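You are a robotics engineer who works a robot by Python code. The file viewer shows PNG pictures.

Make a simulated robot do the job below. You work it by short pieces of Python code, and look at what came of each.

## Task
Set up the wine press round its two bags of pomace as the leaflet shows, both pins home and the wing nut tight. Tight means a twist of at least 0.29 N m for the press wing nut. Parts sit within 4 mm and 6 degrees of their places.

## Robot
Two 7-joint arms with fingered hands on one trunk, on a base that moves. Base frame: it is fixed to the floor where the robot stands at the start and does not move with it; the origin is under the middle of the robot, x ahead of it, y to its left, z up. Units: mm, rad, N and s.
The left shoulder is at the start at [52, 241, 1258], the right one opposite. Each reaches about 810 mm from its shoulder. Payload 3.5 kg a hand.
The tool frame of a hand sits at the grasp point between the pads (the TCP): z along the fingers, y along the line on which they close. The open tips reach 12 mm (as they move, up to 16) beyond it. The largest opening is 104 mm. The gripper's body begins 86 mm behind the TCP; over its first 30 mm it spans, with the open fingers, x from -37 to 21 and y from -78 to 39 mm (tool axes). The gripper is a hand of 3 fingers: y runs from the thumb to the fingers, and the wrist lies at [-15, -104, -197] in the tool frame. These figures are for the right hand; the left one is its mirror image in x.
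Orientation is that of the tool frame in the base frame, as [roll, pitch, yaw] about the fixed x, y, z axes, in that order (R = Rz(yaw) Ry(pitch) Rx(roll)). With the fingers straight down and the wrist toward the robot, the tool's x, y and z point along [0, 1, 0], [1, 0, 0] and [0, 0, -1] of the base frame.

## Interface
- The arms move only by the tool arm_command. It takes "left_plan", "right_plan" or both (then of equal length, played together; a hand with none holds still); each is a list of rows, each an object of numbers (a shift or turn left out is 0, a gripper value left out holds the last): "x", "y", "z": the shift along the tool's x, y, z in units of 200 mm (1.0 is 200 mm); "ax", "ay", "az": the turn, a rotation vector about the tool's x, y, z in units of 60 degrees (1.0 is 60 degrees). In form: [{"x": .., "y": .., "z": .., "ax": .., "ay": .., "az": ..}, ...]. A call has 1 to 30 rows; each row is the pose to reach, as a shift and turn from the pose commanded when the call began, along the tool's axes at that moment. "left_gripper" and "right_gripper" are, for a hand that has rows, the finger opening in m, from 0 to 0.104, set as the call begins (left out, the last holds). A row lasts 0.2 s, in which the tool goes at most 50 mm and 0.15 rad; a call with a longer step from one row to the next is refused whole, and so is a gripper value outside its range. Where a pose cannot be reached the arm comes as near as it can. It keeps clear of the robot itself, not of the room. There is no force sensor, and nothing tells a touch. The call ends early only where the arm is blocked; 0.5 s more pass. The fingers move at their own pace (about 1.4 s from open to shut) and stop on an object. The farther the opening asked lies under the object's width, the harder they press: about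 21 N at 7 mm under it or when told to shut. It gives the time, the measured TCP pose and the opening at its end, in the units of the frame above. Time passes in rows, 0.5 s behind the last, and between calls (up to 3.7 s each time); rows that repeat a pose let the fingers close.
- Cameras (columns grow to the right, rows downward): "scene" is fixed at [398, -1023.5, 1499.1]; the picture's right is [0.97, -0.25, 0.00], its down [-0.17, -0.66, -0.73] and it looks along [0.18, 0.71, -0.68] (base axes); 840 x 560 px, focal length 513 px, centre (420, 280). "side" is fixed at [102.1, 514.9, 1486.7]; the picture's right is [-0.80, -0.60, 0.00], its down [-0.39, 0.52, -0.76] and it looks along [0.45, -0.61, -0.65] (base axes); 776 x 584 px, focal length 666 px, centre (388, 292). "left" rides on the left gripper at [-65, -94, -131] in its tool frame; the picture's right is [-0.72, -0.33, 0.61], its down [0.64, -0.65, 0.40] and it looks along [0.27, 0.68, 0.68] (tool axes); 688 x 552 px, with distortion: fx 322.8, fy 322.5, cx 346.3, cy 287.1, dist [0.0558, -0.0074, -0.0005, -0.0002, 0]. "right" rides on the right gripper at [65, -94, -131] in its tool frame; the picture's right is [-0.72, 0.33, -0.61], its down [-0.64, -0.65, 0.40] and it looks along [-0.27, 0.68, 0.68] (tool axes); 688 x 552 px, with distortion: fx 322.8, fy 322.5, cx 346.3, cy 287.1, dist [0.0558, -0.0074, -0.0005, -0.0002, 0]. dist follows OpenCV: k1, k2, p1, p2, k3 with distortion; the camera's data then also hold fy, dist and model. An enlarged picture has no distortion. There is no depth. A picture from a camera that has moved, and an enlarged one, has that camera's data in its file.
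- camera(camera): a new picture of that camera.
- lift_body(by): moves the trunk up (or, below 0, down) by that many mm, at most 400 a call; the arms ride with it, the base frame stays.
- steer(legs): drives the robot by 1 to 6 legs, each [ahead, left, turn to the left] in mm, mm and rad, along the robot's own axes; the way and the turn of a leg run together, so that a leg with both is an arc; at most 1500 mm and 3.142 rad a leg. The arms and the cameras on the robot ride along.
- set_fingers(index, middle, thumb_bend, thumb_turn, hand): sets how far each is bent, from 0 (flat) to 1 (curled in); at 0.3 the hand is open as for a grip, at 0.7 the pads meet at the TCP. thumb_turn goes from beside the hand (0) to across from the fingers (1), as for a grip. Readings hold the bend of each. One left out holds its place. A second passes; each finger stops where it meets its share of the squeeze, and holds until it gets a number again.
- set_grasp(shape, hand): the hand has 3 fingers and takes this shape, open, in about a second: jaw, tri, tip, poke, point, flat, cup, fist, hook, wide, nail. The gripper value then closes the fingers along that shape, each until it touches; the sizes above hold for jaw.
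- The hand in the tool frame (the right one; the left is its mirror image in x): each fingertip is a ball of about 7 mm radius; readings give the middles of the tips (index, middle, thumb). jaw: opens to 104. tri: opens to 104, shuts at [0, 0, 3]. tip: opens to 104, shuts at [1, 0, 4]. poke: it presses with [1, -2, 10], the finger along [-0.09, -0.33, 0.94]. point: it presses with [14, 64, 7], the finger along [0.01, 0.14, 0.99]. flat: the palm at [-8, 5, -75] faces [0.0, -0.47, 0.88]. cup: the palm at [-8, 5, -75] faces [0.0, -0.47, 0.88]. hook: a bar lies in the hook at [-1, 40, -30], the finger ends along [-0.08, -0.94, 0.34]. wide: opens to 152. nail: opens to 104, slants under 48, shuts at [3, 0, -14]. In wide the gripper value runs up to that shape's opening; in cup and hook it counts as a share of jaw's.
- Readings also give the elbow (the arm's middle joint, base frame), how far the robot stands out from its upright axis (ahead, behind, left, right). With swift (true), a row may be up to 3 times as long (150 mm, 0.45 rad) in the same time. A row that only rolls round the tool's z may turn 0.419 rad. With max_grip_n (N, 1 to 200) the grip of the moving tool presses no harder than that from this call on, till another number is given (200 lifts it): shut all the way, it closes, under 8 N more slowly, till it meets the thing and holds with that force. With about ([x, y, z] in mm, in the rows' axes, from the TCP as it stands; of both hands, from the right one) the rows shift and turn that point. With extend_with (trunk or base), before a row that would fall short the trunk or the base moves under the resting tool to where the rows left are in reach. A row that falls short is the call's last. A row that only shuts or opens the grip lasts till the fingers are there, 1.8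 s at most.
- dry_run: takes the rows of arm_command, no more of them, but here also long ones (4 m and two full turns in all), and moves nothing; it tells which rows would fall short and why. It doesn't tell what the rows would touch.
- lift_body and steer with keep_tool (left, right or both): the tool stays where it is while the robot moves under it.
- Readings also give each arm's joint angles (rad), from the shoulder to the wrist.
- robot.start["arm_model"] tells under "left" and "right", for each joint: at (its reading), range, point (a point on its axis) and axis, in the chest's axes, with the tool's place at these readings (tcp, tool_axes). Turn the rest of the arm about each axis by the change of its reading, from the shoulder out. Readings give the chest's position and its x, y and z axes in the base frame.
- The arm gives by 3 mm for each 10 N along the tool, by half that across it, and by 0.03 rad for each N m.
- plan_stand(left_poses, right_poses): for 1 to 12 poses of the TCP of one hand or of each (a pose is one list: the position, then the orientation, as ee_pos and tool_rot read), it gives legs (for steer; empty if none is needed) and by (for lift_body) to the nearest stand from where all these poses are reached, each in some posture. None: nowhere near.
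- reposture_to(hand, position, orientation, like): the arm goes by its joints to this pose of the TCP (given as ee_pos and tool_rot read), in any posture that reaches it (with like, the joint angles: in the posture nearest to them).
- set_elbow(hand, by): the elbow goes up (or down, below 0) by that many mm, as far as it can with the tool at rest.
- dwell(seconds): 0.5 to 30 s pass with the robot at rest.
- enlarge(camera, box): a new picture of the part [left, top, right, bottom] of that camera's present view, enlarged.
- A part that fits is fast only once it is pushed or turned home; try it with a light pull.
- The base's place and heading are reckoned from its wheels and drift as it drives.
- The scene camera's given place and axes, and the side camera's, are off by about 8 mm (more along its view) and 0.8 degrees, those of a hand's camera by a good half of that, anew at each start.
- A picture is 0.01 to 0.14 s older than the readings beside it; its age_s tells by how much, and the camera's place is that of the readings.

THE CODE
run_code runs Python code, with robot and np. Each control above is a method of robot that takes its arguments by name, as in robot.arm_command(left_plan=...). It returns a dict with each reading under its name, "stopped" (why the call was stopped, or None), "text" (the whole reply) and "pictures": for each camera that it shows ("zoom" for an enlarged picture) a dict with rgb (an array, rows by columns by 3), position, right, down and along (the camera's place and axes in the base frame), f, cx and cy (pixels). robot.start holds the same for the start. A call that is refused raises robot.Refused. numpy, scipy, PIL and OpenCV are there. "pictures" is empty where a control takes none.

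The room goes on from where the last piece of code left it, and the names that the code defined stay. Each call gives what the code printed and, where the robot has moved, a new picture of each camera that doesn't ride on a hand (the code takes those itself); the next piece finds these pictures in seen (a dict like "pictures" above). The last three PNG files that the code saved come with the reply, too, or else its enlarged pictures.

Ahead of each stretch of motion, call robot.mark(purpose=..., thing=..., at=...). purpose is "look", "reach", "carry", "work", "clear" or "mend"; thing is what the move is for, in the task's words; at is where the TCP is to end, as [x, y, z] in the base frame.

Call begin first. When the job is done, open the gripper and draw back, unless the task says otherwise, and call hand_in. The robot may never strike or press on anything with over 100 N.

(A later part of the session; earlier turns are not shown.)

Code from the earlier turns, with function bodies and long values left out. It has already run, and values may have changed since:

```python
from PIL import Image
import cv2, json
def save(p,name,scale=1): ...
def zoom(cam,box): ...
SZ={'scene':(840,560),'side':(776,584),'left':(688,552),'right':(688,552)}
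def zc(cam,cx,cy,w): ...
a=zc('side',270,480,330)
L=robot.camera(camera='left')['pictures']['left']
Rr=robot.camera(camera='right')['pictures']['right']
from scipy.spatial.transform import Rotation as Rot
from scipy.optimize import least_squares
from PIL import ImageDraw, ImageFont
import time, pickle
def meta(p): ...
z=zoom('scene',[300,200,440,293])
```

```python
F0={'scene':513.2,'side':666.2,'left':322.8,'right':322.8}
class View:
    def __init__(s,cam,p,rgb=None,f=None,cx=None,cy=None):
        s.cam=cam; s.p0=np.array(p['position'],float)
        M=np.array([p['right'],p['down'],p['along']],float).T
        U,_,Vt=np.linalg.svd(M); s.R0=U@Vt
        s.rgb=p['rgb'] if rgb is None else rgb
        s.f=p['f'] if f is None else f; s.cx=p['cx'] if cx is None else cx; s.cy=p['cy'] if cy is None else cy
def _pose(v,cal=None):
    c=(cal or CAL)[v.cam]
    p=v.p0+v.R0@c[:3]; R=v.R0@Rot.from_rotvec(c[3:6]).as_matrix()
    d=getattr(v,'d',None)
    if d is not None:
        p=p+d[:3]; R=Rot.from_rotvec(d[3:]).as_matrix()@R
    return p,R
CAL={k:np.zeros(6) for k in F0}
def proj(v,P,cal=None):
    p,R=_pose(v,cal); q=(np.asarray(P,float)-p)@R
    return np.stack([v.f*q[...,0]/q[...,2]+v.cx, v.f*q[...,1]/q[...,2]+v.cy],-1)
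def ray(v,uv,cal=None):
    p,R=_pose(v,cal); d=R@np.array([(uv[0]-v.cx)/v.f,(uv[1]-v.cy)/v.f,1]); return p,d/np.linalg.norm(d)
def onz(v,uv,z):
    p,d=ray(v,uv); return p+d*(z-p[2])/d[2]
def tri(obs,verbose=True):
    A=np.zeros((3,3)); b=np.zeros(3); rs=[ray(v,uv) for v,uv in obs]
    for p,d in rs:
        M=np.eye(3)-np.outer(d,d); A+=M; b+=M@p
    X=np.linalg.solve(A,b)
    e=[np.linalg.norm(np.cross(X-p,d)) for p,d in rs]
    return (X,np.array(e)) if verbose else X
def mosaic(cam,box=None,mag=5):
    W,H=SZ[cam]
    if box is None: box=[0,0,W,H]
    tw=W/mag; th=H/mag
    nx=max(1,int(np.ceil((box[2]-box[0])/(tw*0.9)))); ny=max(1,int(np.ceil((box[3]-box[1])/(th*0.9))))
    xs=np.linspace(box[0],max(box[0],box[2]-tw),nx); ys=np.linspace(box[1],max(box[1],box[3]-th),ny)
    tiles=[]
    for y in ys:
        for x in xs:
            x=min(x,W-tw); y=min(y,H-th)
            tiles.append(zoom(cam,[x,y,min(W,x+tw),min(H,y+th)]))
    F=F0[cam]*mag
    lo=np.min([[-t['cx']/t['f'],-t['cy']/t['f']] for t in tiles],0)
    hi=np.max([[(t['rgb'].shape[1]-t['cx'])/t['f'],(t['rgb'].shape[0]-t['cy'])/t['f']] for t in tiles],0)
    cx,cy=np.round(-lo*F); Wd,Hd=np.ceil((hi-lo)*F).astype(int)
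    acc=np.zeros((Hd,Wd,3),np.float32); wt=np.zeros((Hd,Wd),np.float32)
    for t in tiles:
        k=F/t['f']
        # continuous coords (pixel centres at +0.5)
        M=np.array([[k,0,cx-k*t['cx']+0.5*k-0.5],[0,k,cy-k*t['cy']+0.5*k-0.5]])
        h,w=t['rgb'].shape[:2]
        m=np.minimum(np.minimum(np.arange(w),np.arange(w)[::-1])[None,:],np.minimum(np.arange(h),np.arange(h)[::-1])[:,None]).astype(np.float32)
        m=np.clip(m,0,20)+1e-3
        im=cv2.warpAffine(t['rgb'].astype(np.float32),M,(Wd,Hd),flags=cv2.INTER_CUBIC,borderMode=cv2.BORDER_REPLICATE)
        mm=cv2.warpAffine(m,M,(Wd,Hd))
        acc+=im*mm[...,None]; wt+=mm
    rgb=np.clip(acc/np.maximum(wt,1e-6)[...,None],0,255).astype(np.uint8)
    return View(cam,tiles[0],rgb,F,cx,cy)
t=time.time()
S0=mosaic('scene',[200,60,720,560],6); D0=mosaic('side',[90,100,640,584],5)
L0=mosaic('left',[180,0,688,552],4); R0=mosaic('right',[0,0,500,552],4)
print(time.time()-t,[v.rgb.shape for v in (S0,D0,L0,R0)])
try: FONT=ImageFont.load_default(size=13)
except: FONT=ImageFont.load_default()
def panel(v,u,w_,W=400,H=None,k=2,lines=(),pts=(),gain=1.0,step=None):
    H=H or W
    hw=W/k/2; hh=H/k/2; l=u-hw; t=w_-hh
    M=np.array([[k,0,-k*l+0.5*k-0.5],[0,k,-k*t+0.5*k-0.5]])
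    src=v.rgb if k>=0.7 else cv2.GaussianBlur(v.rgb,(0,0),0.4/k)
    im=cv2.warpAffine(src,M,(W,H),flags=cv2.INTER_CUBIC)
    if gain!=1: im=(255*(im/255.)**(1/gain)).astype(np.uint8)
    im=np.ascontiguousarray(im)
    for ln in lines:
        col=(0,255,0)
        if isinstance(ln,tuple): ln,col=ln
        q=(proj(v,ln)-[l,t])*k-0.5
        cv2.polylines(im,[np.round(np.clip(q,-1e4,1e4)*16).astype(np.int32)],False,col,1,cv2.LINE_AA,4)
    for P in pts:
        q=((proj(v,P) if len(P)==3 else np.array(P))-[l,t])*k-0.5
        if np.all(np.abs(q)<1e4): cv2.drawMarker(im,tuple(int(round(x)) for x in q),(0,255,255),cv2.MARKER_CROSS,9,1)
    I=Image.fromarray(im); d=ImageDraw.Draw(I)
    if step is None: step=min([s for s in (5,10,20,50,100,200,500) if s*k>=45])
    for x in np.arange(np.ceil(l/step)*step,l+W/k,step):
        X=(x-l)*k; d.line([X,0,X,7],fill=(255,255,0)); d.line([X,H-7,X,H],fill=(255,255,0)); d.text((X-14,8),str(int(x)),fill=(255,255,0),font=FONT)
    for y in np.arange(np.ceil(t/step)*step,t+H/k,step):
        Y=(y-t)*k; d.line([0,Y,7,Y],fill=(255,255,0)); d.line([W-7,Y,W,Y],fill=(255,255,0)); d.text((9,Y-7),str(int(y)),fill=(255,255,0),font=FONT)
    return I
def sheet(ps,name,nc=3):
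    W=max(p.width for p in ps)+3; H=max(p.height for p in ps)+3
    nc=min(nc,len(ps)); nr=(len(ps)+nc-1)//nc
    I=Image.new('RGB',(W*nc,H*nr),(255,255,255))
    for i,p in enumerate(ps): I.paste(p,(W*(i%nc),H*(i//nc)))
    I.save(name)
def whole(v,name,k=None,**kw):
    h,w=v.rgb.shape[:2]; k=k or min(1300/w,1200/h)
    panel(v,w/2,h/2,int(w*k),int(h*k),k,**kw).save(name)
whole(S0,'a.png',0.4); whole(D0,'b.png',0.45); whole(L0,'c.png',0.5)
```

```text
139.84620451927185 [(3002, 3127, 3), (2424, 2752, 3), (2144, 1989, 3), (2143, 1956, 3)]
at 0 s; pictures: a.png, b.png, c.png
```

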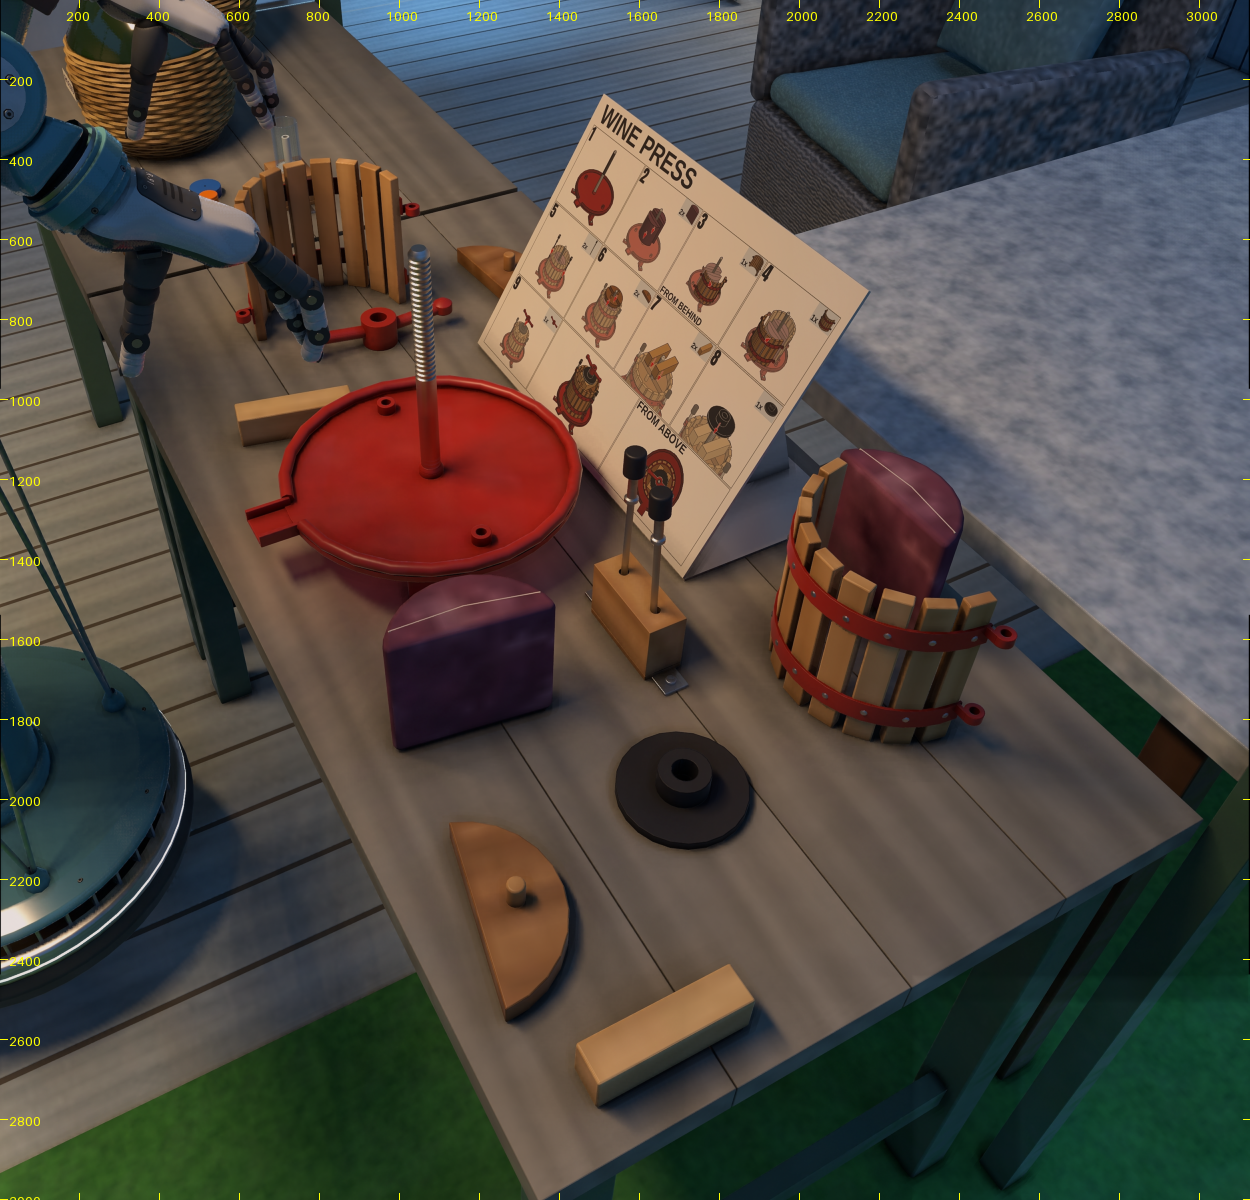

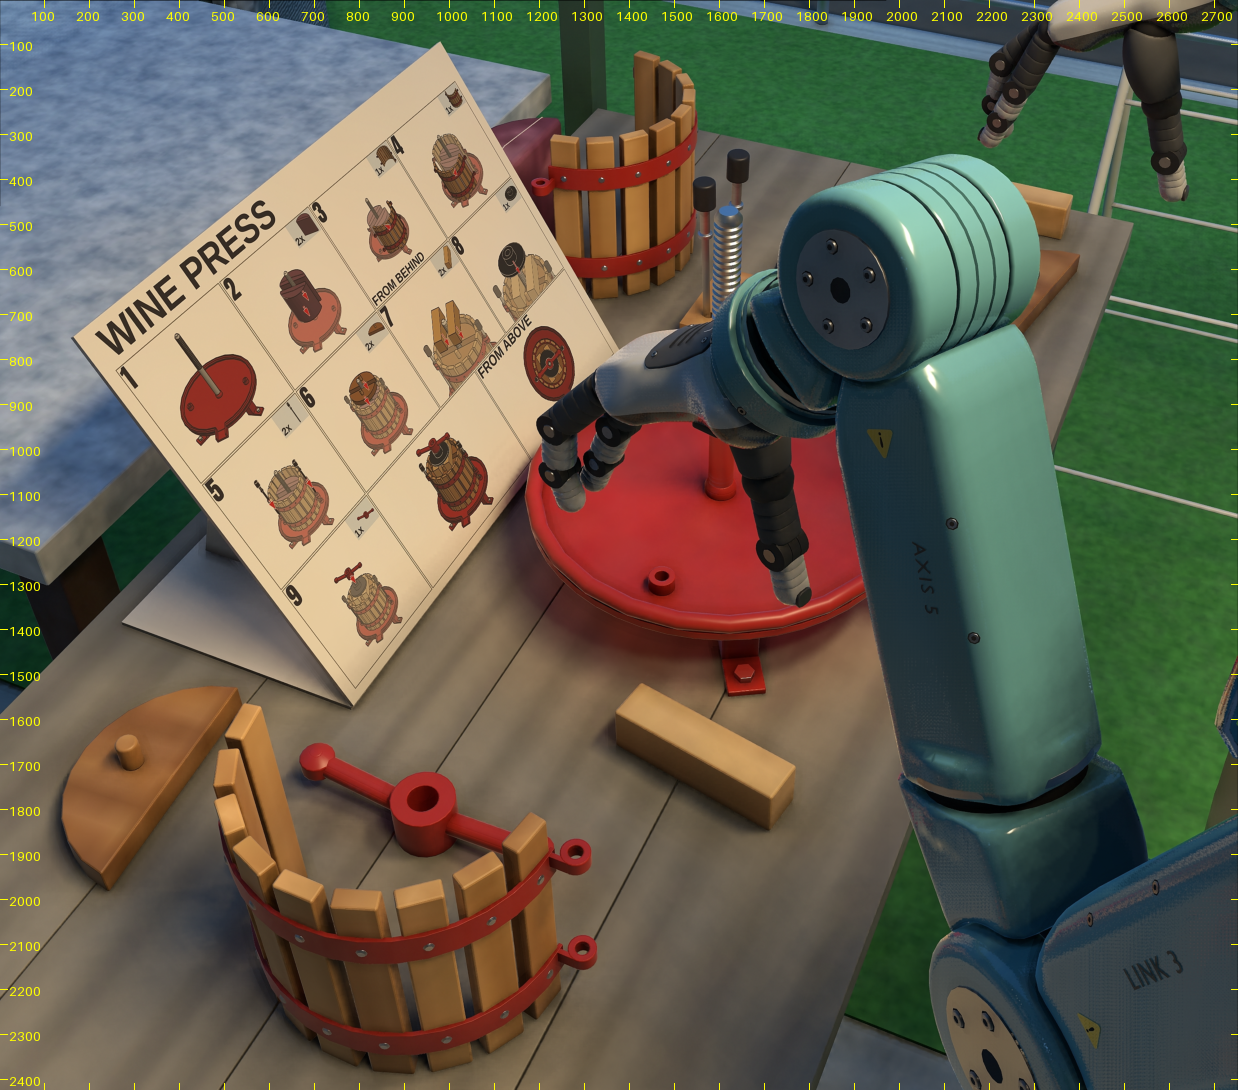

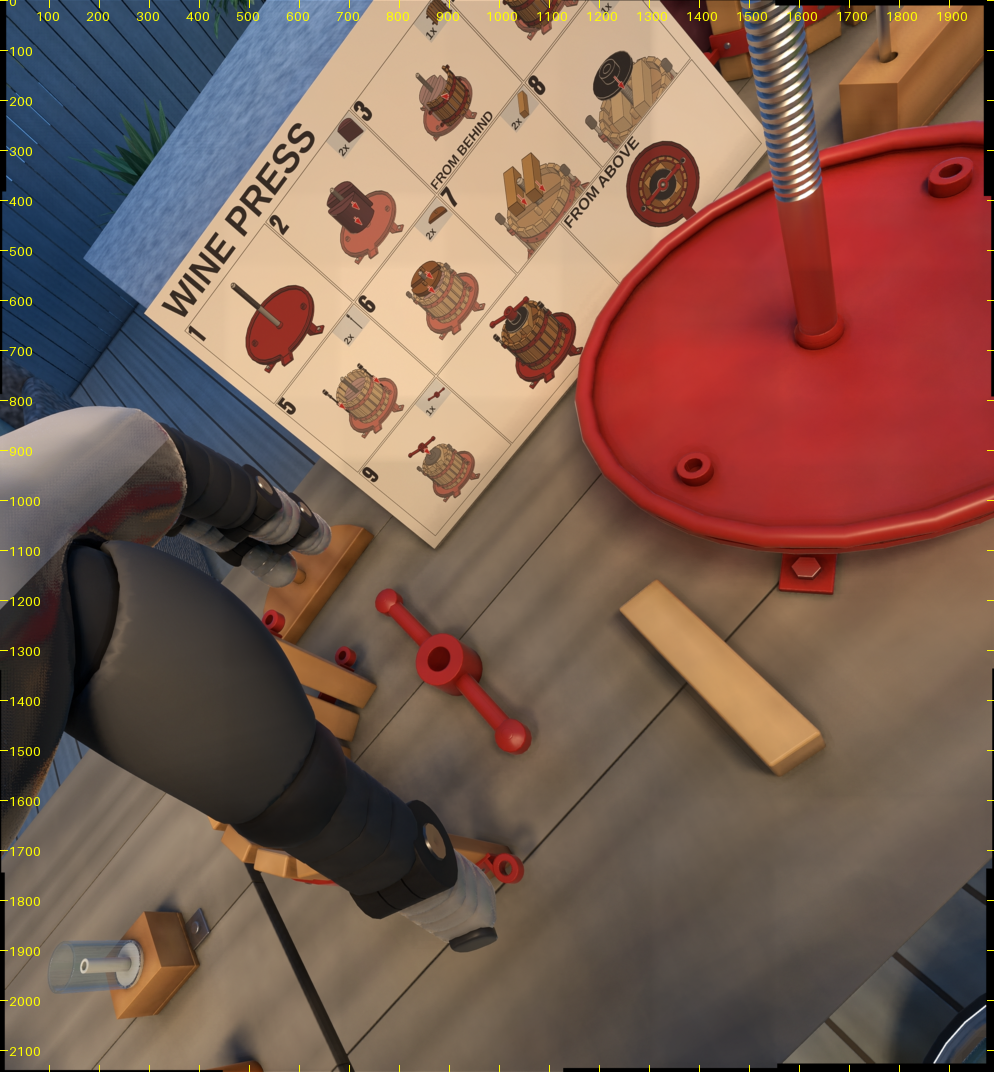

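```python
whole(R0,'a.png',0.55)
g={'sockL':{S0:(965,1008),D0:(1470,1280),L0:(1390,930)},
   'sockR':{S0:(1203,1335),L0:(1903,345)},
   'nut':{S0:(945,792),D0:(942,1776),L0:(878,1316)},
   'lfBL':{S0:(1195,858),D0:(783,1570),L0:(868,1096)},
   'lfTL':{S0:(1510,235),D0:(168,750),L0:(288,628)},
   'lfTR':{S0:(2175,730),D0:(980,94)},
   'lfBR':{S0:(1712,1445)},
   'blkA':{S0:(870,965),D0:(1428,1522),L0:(1312,1160)},
   'blkB':{S0:(590,1012),D0:(1768,1705),L0:(1642,1462)},
}
for n,o in g.items():
    if len(o)>1: print(n,*tri(list(o.items())))
ps=[]
for n in ['sockL','sockR','nut','lfBL','lfTL','lfTR']:
    for v,uv in g[n].items(): ps.append(panel(v,*uv,W=300,k=3))
sheet(ps,'b.png',4)
```

```text
sockL [516.1  -44.47 766.9 ] [12.51  7.22  9.22]
sockR [ 561.93 -248.91  765.26] [9.5 9.5]
nut [540.6  160.82 731.42] [13.48  8.42 11.78]
lfBL [645.24 123.38 704.4 ] [12.56  8.39 10.97]
lfTL [788.39 156.55 963.27] [6.58 7.17 7.26]
lfTR [ 888.54 -248.61  955.9 ] [3.42 3.42]
blkA [484.59  17.94 744.33] [10.48  9.03 11.8 ]
blkB [372.45  12.64 743.28] [12.51  8.98 13.43]
at 0 s; pictures: a.png, b.png
```

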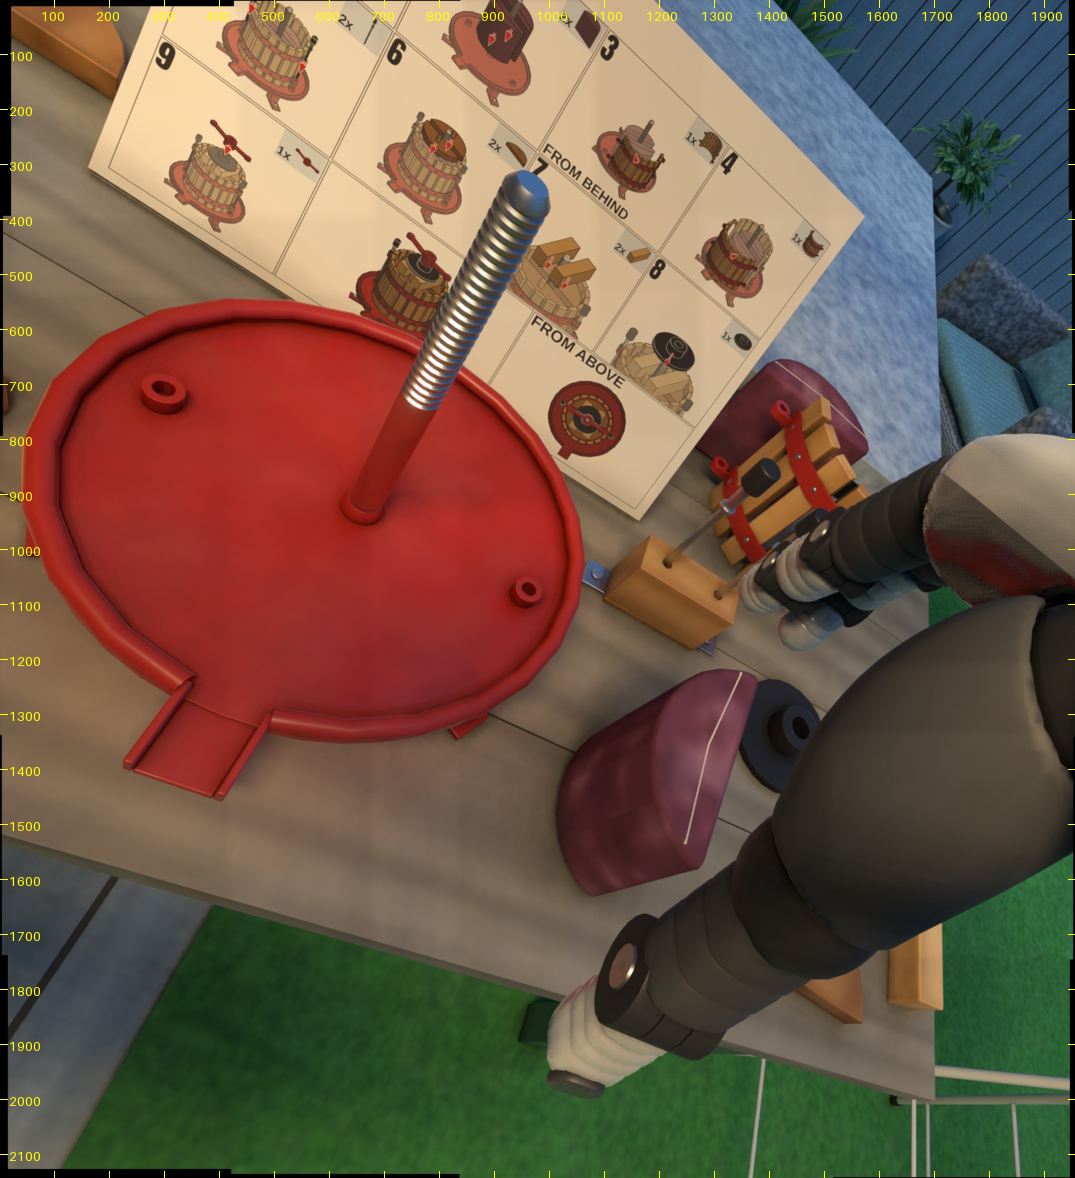

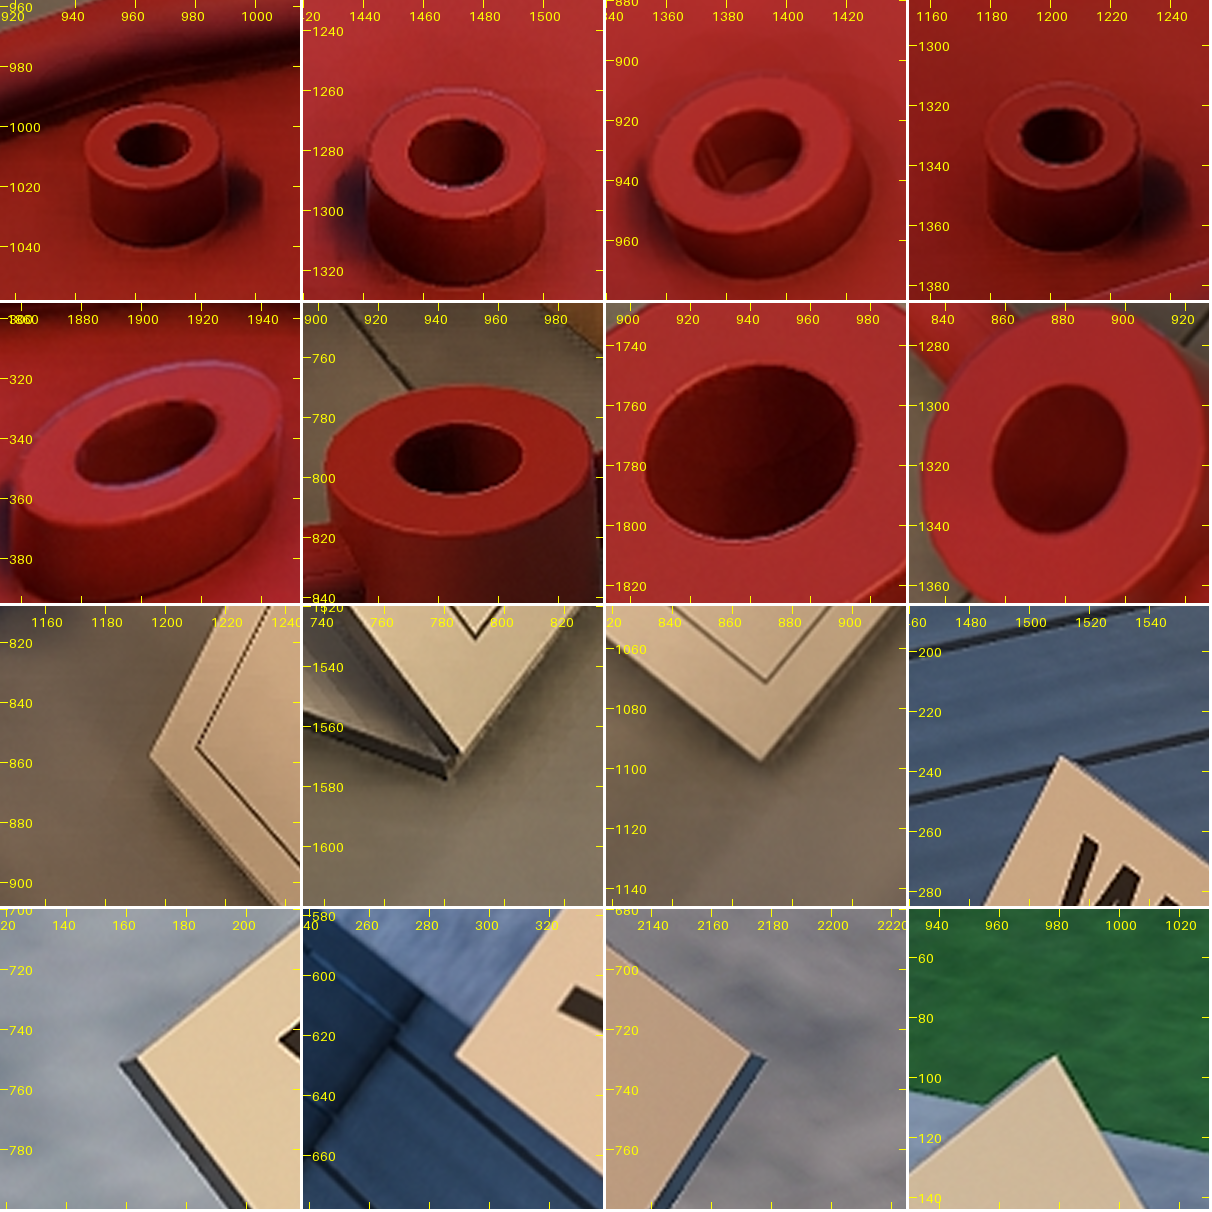

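```python
OBS={'sockL':{S0:(966,1006),D0:(1471,1280.7),L0:(1387,930)},
   'sockR':{S0:(1204,1330),L0:(1901.7,342)},
   'nut':{S0:(946.7,793.5),D0:(940.3,1775.7),L0:(878,1317.7)},
   'lfBL':{S0:(1194.5,858),D0:(785.5,1568),L0:(869.3,1097.3)},
   'lfTL':{S0:(1510.5,235),D0:(163.7,749.5),L0:(288.7,626.3)},
   'lfTR':{S0:(2173.3,728.3),D0:(979,92.7)},
}
G=[('sockL',R0,(298,708)),('sockR',R0,(960,1072)),('lfBL',R0,(161,306)),('lfTR',R0,(1573,393)),
('lfBR',R0,(1163,946)),('lfBR',S0,(1712,1445)),('lfBR',L0,(1535,280)),
('lugB_UL',R0,(1420,742)),('lugB_UL',D0,(1203,407)),('lugB_LL',R0,(1307,845)),('lugB_LL',L0,(1440,97)),
('seam1a',R0,(1348,1224)),('seam1a',S0,(1351,1481)),('seam1b',R0,(1247,1535)),('seam1b',S0,(972,1578)),
('seam2a',R0,(1411,658)),('seam2a',S0,(2153,1123)),('seam2a',D0,(1145,310)),('seam2b',S0,(2390,1332)),('seam2b',D0,(1206,260))]
sheet([panel(v,*uv,W=280,k=3) for n,v,uv in G],'a.png',5)
G2=[('lugA_Un',D0,(1280,1893)),('lugA_Un',L0,(1010,1736)),('lugA_Ln',D0,(1295,2106)),('lugA_Ln',S0,(608,785)),('lugA_Uf',S0,(1030,515)),('lugA_Uf',L0,(543,1240)),('lugA_Lf',L0,(688,1312)),
('lugB_UR',S0,(2515,1585)),('lugB_LR',S0,(2435,1778)),('bolt',D0,(1655,1492)),('bolt',L0,(1614,1132)),('tabR',S0,(3010,2045)),('tabN',D0,(2520,497)),('tabN',R0,(1700,2003)),('tabR',D0,(1330,243)),
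('sptop',S0,(1047,625)),('sptop',D0,(1620,468)),('sptop',R0,(962,342)),('candle',S0,(712,343)),('candle',L0,(170,1930))]
sheet([panel(v,*uv,W=280,k=3) for n,v,uv in G2],'b.png',5)
```

```text
at 0 s; pictures: a.png, b.png
```

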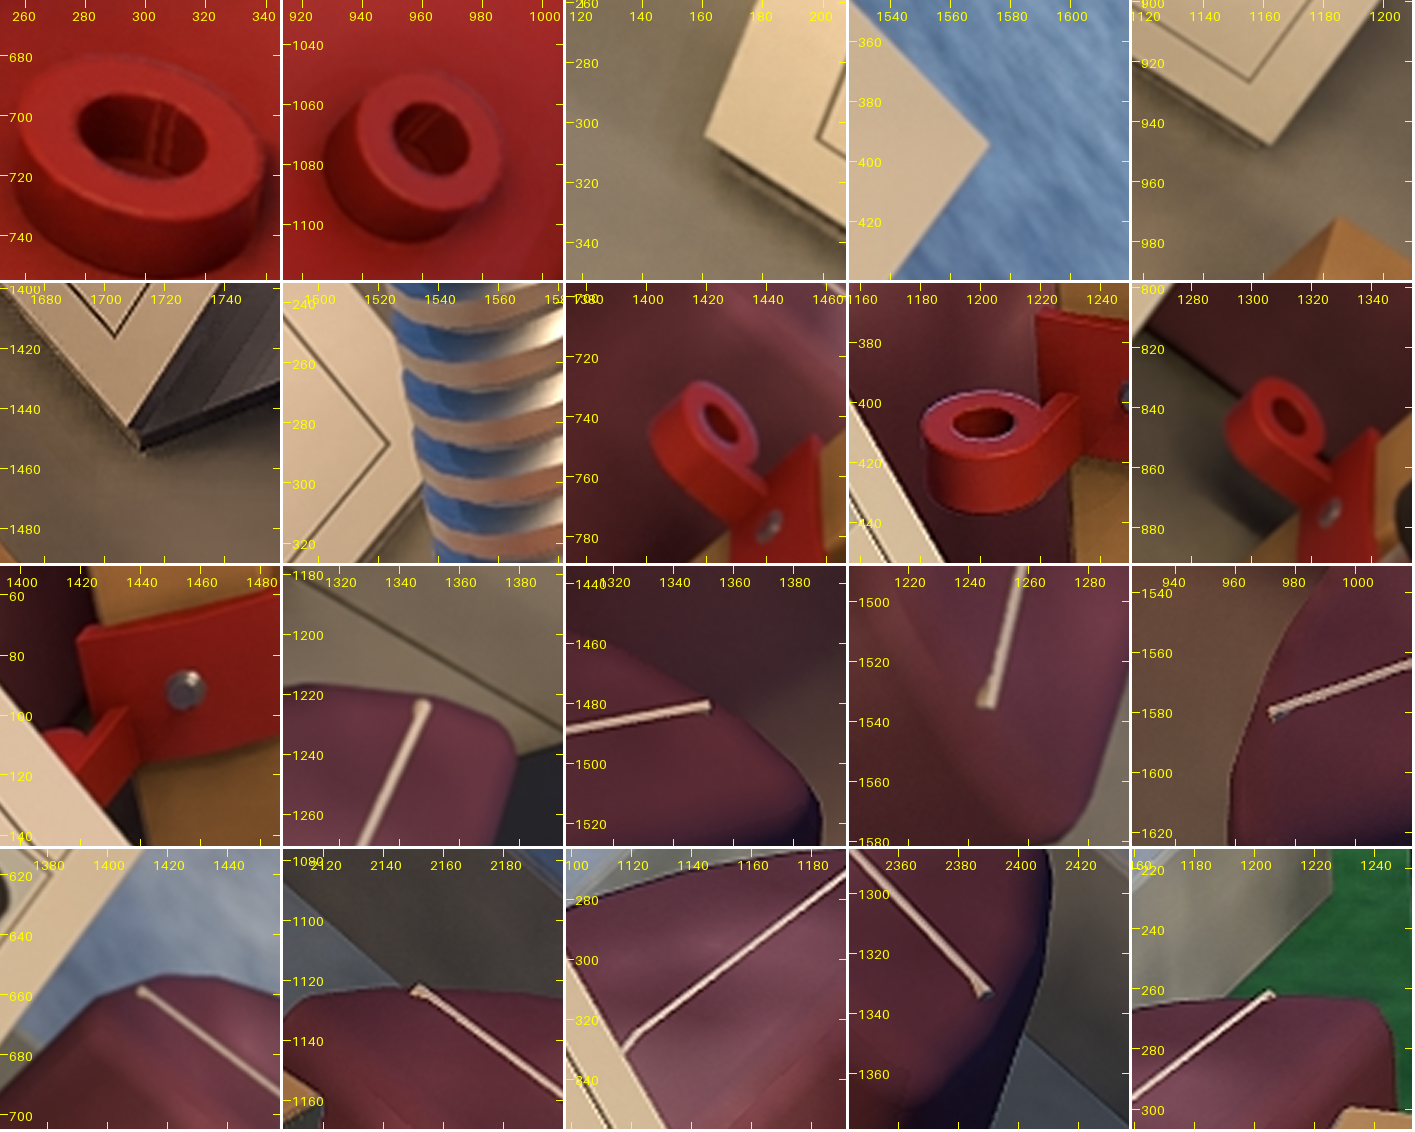

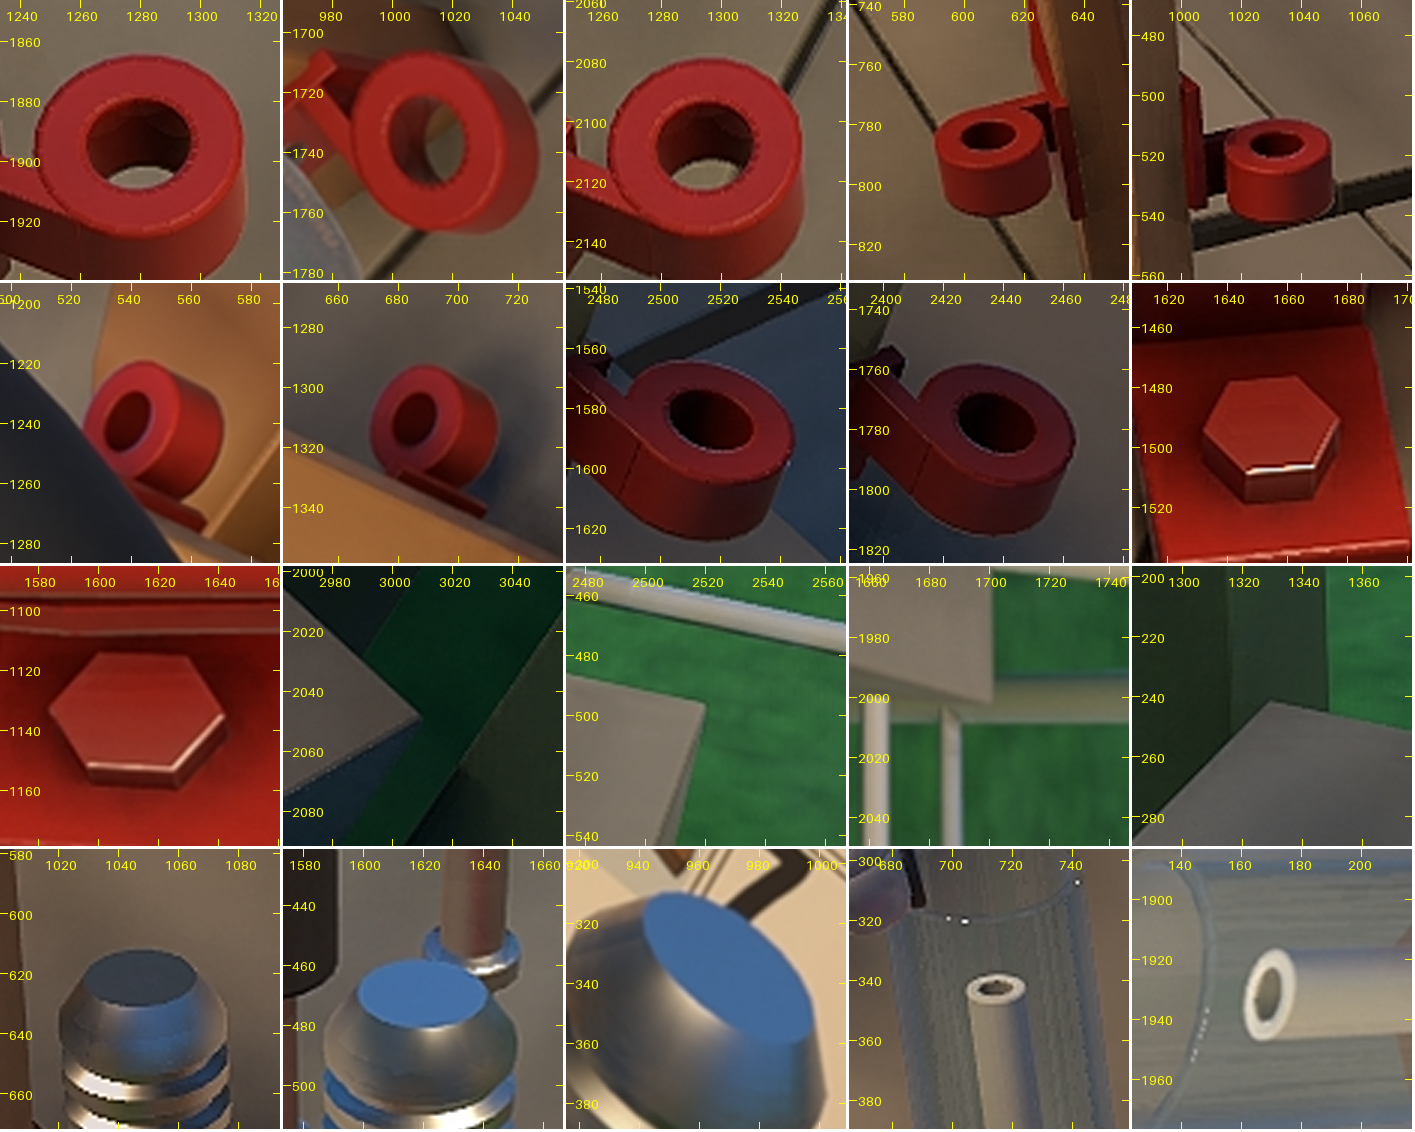

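```python
def cv_(Gl,W,k,nc,x,y):
    i=int(y//(W+3))*nc+int(x//(W+3)); n,v,uv=Gl[i]
    return n,v,(uv[0]+((x%(W+3))+0.5-W/2)/k, uv[1]+((y%(W+3))+0.5-W/2)/k)
for x,y in [(142,136),(431,139),(705,136),(990,145),(1271,145),(129,427),(720,422),(983,422),(1289,415),(422,707),(707,706),(987,703),(1274,711),(143,992),(418,990),(986,991),(1271,995)]:
    n,v,uv=cv_(G,280,3,5,x,y); OBS.setdefault(n,{})[v]=uv
for x,y in [(139,144),(426,143),(705,146),(989,136),(1277,144),(128,419),(414,418),(711,420),(996,422),(1271,423),(136,711),(421,718),(705,705),(992,702),(1270,702),(140,978),(422,993),(728,968),(996,989),(1269,993)]:
    n,v,uv=cv_(G2,280,3,5,x,y); OBS.setdefault(n,{})[v]=uv
CAMS=['scene','side','left','right']
SIG={'scene':(8,8,12,.014),'side':(8,8,12,.014),'left':(4.5,4.5,6,.008),'right':(4.5,4.5,6,.008)}
KNOWN=[]  # (view, uv, P, sigma_mm)
PTS={}
def bundle(extra=None,verbose=True,moving=()):
    names=[n for n in OBS if len(OBS[n])>1]
    X0=[tri(list(OBS[n].items()),False) for n in names]
    groups=list(moving)   # lists of views sharing one small pose error
    x0=np.concatenate([CAL[c] for c in CAMS]+X0+[np.zeros(6*len(groups))])
    def unpack(x):
        cal={c:x[6*i:6*i+6] for i,c in enumerate(CAMS)}
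        P={n:x[24+3*i:27+3*i] for i,n in enumerate(names)}
        o=24+3*len(names)
        for j,gv in enumerate(groups):
            for v in gv: v.d=x[o+6*j:o+6*j+6].copy()
        return cal,P,x[o:].reshape(-1,6)
    def res(x):
        cal,P,dd=unpack(x); r=[]
        for c in CAMS: s=SIG[c]; r+=list(cal[c]/[s[0],s[1],s[2],s[3],s[3],s[3]])
        for d in dd: r+=list(d/[.4,.4,.4,.0015,.0015,.0015])
        for n in names:
            for v,uv in OBS[n].items(): r+=list((proj(v,P[n],cal)-uv)/1.0)
        for v,uv,Q,s in KNOWN:
            dist=np.linalg.norm(Q-v.p0); r+=list((proj(v,Q,cal)-uv)*dist/v.f/s)
        if extra: r+=list(extra(P,cal))
        return np.array(r)
    so=least_squares(res,x0,x_scale='jac',loss='soft_l1',f_scale=2)
    cal,P,dd=unpack(so.x); CAL.update({c:cal[c].copy() for c in CAMS}); PTS.update({n:P[n].copy() for n in P})
    if verbose:
        cov=np.linalg.pinv(so.jac.T@so.jac); sd=np.sqrt(np.diag(cov))
        for i,c in enumerate(CAMS): print(c,CAL[c][:3],np.degrees(CAL[c][3:]),'sd',sd[6*i:6*i+3],np.degrees(sd[6*i+3:6*i+6]))
        for i,n in enumerate(names): print(n,P[n],'sd',sd[24+3*i:27+3*i],[round(float(np.linalg.norm(proj(v,P[n])-uv)),1) for v,uv in OBS[n].items()])
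        for d in dd: print('pose err',d[:3],np.degrees(d[3:]))
def extra(P,cal):
    return [(P['sockL'][2]-P['sockR'][2])/.2,(P['tabR'][2]-P['tabN'][2])/.2,(P['lfBL'][2]-P['lfBR'][2])/.3,(P['lfTL'][2]-P['lfTR'][2])/.3,
      *(((P['sockL']+P['sockR'])/2-P['sptop'])[:2]/.2),*((P['lugA_Un']-P['lugA_Ln'])[:2]/.3),(P['lugA_Un'][2]-P['lugA_Uf'][2])/.3]
bundle(extra)
def Rm(rpy): return Rot.from_euler('xyz',rpy).as_matrix()
def tips(st,h): return np.array(st[h+'_ee_pos'])+np.array(st[h+'_fingertips'])@Rm(st[h+'_tool_rot']).T
def circ(c,r,n=(0,0,1),N=48,a0=0,a1=2*np.pi):
    n=np.array(n,float); n/=np.linalg.norm(n)
    u=np.array([1.,0,0]) if abs(n[0])<.9 else np.array([0,1.,0]); u-=n*(u@n); u/=np.linalg.norm(u); w=np.cross(n,u)
    a=np.linspace(a0,a1,N+1); return np.array(c)+r*(np.outer(np.cos(a),u)+np.outer(np.sin(a),w))
def ball(v,c,r): return circ(c,r,np.array(c)-_pose(v)[0])
ST=robot.start
ps=[]
for v,hs in ((S0,('left','right')),(D0,('left','right')),(L0,('left',)),(R0,('right',))):
    for h in hs:
        T=tips(ST,h)
        for c in (T[:2].mean(0),T[2]):
            k=np.linalg.norm(c-v.p0)/v.f*5.5
            ps.append(panel(v,*proj(v,c),W=330,k=k,lines=[ball(v,t,7) for t in T],pts=T,gain=1.3))
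sheet(ps,'a.png',4)
```

```text
scene [ 1.9  -1.23  3.26] [-0.04  0.77 -0.05] sd [5.54 4.81 8.08] [0.1  0.19 0.19]
side [8.06 1.6  2.69] [ 0.38 -0.2  -0.11] sd [5.15 3.54 7.27] [0.08 0.2  0.17]
left [-8.55 -0.21 -2.88] [-0.42  1.15  0.33] sd [4.11 3.23 3.98] [0.23 0.22 0.19]
right [-0.47  3.98  8.04] [ 0.07  0.4  -0.14] sd [3.03 3.54 4.01] [0.18 0.12 0.18]
sockL [523.06 -50.   763.14] sd [4.13 3.58 5.06] [0.5, 1.2, 4.3, 1.0]
sockR [ 570.14 -254.47  763.19] sd [4.3  3.69 5.06] [0.4, 0.5, 1.0]
nut [548.48 157.82 725.34] sd [4.51 4.4  5.36] [0.3, 1.9, 2.7]
lfBL [653.59 118.78 698.39] sd [4.99 4.34 5.53] [0.8, 0.3, 1.0, 0.1]
lfTL [800.46 152.86 959.2 ] sd [5.92 4.71 4.19] [2.2, 0.1, 3.9]
lfTR [ 896.44 -258.86  959.33] sd [6.32 4.37 4.2 ] [0.2, 0.2, 0.4]
lfBR [ 749.48 -293.05  698.29] sd [5.37 4.13 5.53] [0.5, 0.4]
lugB_UL [ 856.31 -319.7   817.56] sd [6.13 4.47 4.9 ] [0.0, 0.0]
seam1a [ 585.85 -388.45  817.41] sd [4.44 4.17 4.75] [0.3, 0.3]
seam1b [ 466.25 -399.68  817.56] sd [3.97 4.07 4.72] [0.3, 0.3]
seam2a [ 902.45 -291.42  818.25] sd [6.4  4.49 4.87] [0.1, 0.0]
seam2b [ 929.64 -408.19  817.68] sd [6.62 4.96 4.89] [0.1, 0.2]
lugA_Un [401.47 182.17 819.62] sd [4.04 4.46 4.91] [20.2, 121.1]
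lugA_Ln [401.61 182.53 737.68] sd [4.04 4.45 5.27] [0.7, 1.3]
lugA_Uf [606.24 226.58 819.53] sd [4.91 4.89 4.9 ] [1.2, 0.6]
bolt [458.66 -57.45 704.57] sd [3.94 3.54 5.65] [0.8, 0.7]
tabR [1050.99 -633.72  691.63] sd [7.73 6.44 5.77] [0.6, 1.0]
tabN [ 484.01 -765.77  691.63] sd [4.69 6.74 5.78] [0.3, 0.3]
sptop [ 546.6  -152.27  987.73] sd [4.17 3.52 3.98] [0.2, 0.6, 0.4]
candle [493.92 506.77 785.84] sd [5.11 8.2  5.84] [2.0, 1.3]
at 0 s; pictures: a.png
```

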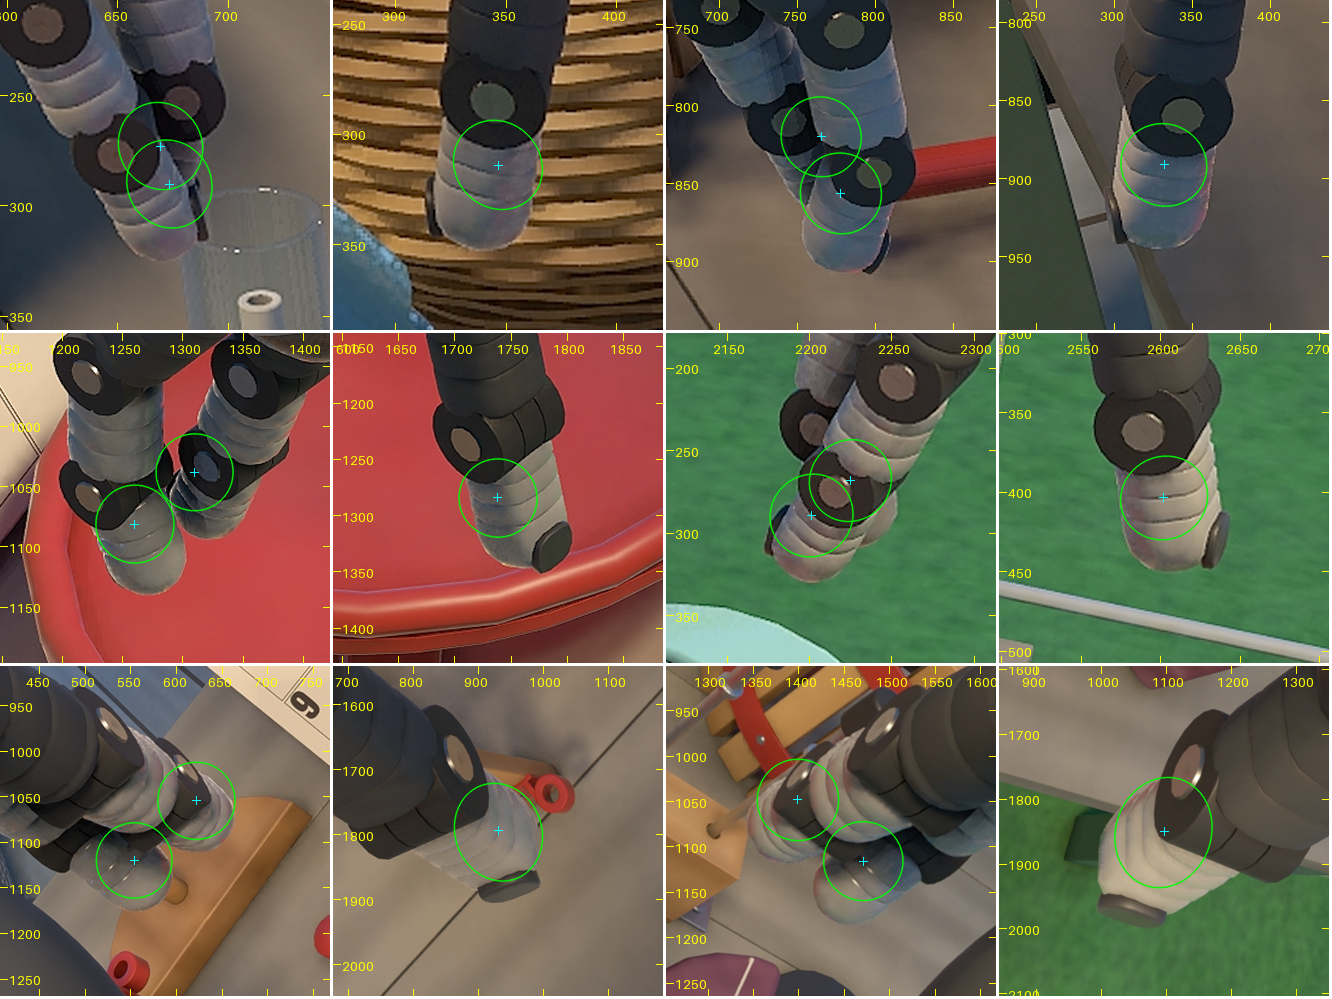

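```python
OBS['lugA_Ln'][L0]=OBS['lugA_Un'].pop(L0)
pl=[]
for v,hs in ((S0,('left','right')),(D0,('left','right')),(L0,('left',)),(R0,('right',))):
    for h in hs:
        T=tips(ST,h)
        for c in (T[:2].mean(0),T[2]):
            pl.append((v,T,proj(v,c),np.linalg.norm(c-v.p0)/v.f*5.5))
KNOWN.clear()
for fi,x,y in [(0,160,223),(2,484,205),(1,842,232),(2,1161,203),(1,145,555),(0,212,502),(2,525,530),(0,813,543),(2,1168,528),(0,197,813),(1,121,868),(2,505,860),(0,786,822),(1,854,884),(2,1145,880)]:
    v,T,c,k=pl[int(y//333)*4+int(x//333)]
    KNOWN.append((v,c+(np.array([x%333,y%333])+.5-165)/k,T[fi],1.2))
def extra(P,cal):
    return [(P['sockL'][2]-P['sockR'][2])/.2,(P['tabR'][2]-P['tabN'][2])/.2,(P['lfBL'][2]-P['lfBR'][2])/.3,(P['lfTL'][2]-P['lfTR'][2])/.3,
      *(((P['sockL']+P['sockR'])/2-P['sptop'])[:2]/.2)]
bundle(extra)
for v,uv,Q,s in KNOWN: print(v.cam,(proj(v,Q)-uv)*np.linalg.norm(Q-v.p0)/v.f)
```

```text
scene [-1.77 -9.4   5.59] [-0.14  0.97  0.15] sd [1.9  1.3  2.53] [0.07 0.09 0.09]
side [ 1.61 -4.14  4.23] [0.37 0.08 0.06] sd [1.53 1.11 2.03] [0.08 0.1  0.08]
left [-5.98 -1.9  -5.88] [-0.09  0.44  0.23] sd [0.9  1.01 0.73] [0.15 0.12 0.08]
right [ 1.35 -1.74  5.58] [-0.15  0.52  0.02] sd [0.63 0.66 0.66] [0.11 0.07 0.08]
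sockL [524.84 -49.75 770.24] sd [0.6  0.56 0.89] [0.5, 0.2, 0.3, 0.2]
sockR [ 570.94 -252.64  770.21] sd [0.73 0.69 0.9 ] [0.2, 0.2, 0.2]
nut [551.25 156.64 732.2 ] sd [0.83 0.86 1.1 ] [0.2, 0.3, 0.5]
lfBL [655.64 117.54 705.8 ] sd [0.96 0.91 1.19] [0.8, 0.7, 0.1, 0.1]
lfTL [801.73 150.94 965.47] sd [1.25 1.04 0.88] [0.2, 0.2, 0.2]
lfTR [ 894.98 -258.91  965.5 ] sd [1.43 1.05 0.9 ] [0.1, 0.3, 0.1]
lfBR [ 748.86 -292.24  705.74] sd [1.19 0.96 1.21] [0.3, 0.3]
lugB_UL [ 854.67 -319.23  824.61] sd [1.63 1.19 1.28] [0.1, 0.1]
seam1a [ 585.69 -386.16  824.54] sd [0.9  0.9  0.88] [0.4, 0.3]
seam1b [ 466.75 -396.71  824.77] sd [0.76 0.86 0.83] [0.3, 0.4]
seam2a [ 900.85 -291.36  825.14] sd [1.55 1.15 1.21] [0.1, 0.0]
seam2b [ 927.22 -407.62  824.79] sd [1.65 1.28 1.24] [0.4, 0.5]
lugA_Ln [405.62 182.4  744.89] sd [0.74 0.82 1.01] [0.2, 0.2, 0.3]
lugA_Uf [608.94 225.99 824.58] sd [1.03 1.17 1.13] [0.2, 0.2]
bolt [461.43 -57.84 710.62] sd [0.76 0.73 1.49] [0.0, 0.0]
tabR [1046.73 -632.56  699.64] sd [2.27 1.77 1.83] [0.1, 0.1]
tabN [ 482.42 -760.96  699.64] sd [1.43 2.57 1.84] [0.2, 0.2]
sptop [ 547.9  -151.22  993.75] sd [0.6  0.56 0.52] [0.2, 0.1, 0.1]
candle [498.49 512.54 786.87] sd [1.34 3.48 2.07] [0.3, 0.2]
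scene [-0.86 -1.  ]
scene [-0.52 -0.74]
scene [-0.43 -0.11]
scene [-0.17  0.59]
side [1.06 0.18]
side [-0.37  0.27]
side [-1.45 -0.24]
side [1.17 0.04]
side [ 1.05 -0.52]
left [-0.04  0.66]
left [2.71 1.31]
left [-3.02 -3.9 ]
right [-0.45  1.15]
right [-1.02  0.68]
right [ 1.66 -4.41]
at 0 s; pictures: none, as the robot has not moved
```

```python
KNOWN[11]=KNOWN[11][:3]+(4,); KNOWN[14]=KNOWN[14][:3]+(4,)
for i in (9,10,12,13): KNOWN[i]=KNOWN[i][:3]+(1.8,)
bundle(extra,verbose=False)
for n in ('sockL','sockR','sptop','tabR','nut','lugB_UL','lugA_Ln','lugA_Uf'): print(n,PTS[n])
SH={}
def show(name,specs,nc=3,W=440,H=None,**kw):
    """specs: (view, centre uv or 3D point, scale: px per mm if 3D else zoom)"""
    H=H or W; ps=[]; L=[]
    for sp in specs:
        v,c,k=sp[:3]; kk=dict(kw); 
        if len(sp)>3: kk.update(sp[3])
        if len(c)==3:
            p,R=_pose(v); k=k*((np.array(c)-p)@R[:,2])/v.f; c=proj(v,c)
        ps.append(panel(v,c[0],c[1],W,H,k,**kk)); L.append((v,np.array(c,float),k))
    nc=min(nc,len(ps)); sheet(ps,name+'.png',nc); SH[name]=(L,nc,W,H)
def px(name,x,y):
    L,nc,W,H=SH[name]; v,c,k=L[int(y//(H+3))*nc+int(x//(W+3))]
    return v,c+(np.array([x%(W+3),y%(H+3)])+.5-[W/2,H/2])/k
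def T3(*a):
    X,e=tri([px(*q) for q in a]); return X,e.round(1)
def Z(name,x,y,z): return onz(*px(name,x,y),z)
show('a',[(S0,(2250,1480),1.45)],W=1150,H=1150,gain=1.3)
show('b',[(D0,(900,1960),1.25)],W=1150,H=1100,gain=1.2)
show('c',[(D0,(1340,390),1.9),(R0,(1450,840),2.2),(S0,(830,640),1.3),(L0,(800,1500),0.9)],nc=2,W=650,H=1100//2+60,gain=1.2)
```

```text
sockL [524.58 -49.66 770.16]
sockR [ 570.75 -252.73  770.12]
sptop [ 547.65 -151.21  993.9 ]
tabR [1047.06 -633.05  699.69]
nut [551.07 156.94 732.09]
lugB_UL [ 854.8  -319.45  824.72]
lugA_Ln [405.26 182.69 744.7 ]
lugA_Uf [608.8  226.43 824.54]
at 0 s; pictures: a.png, b.png, c.png
```

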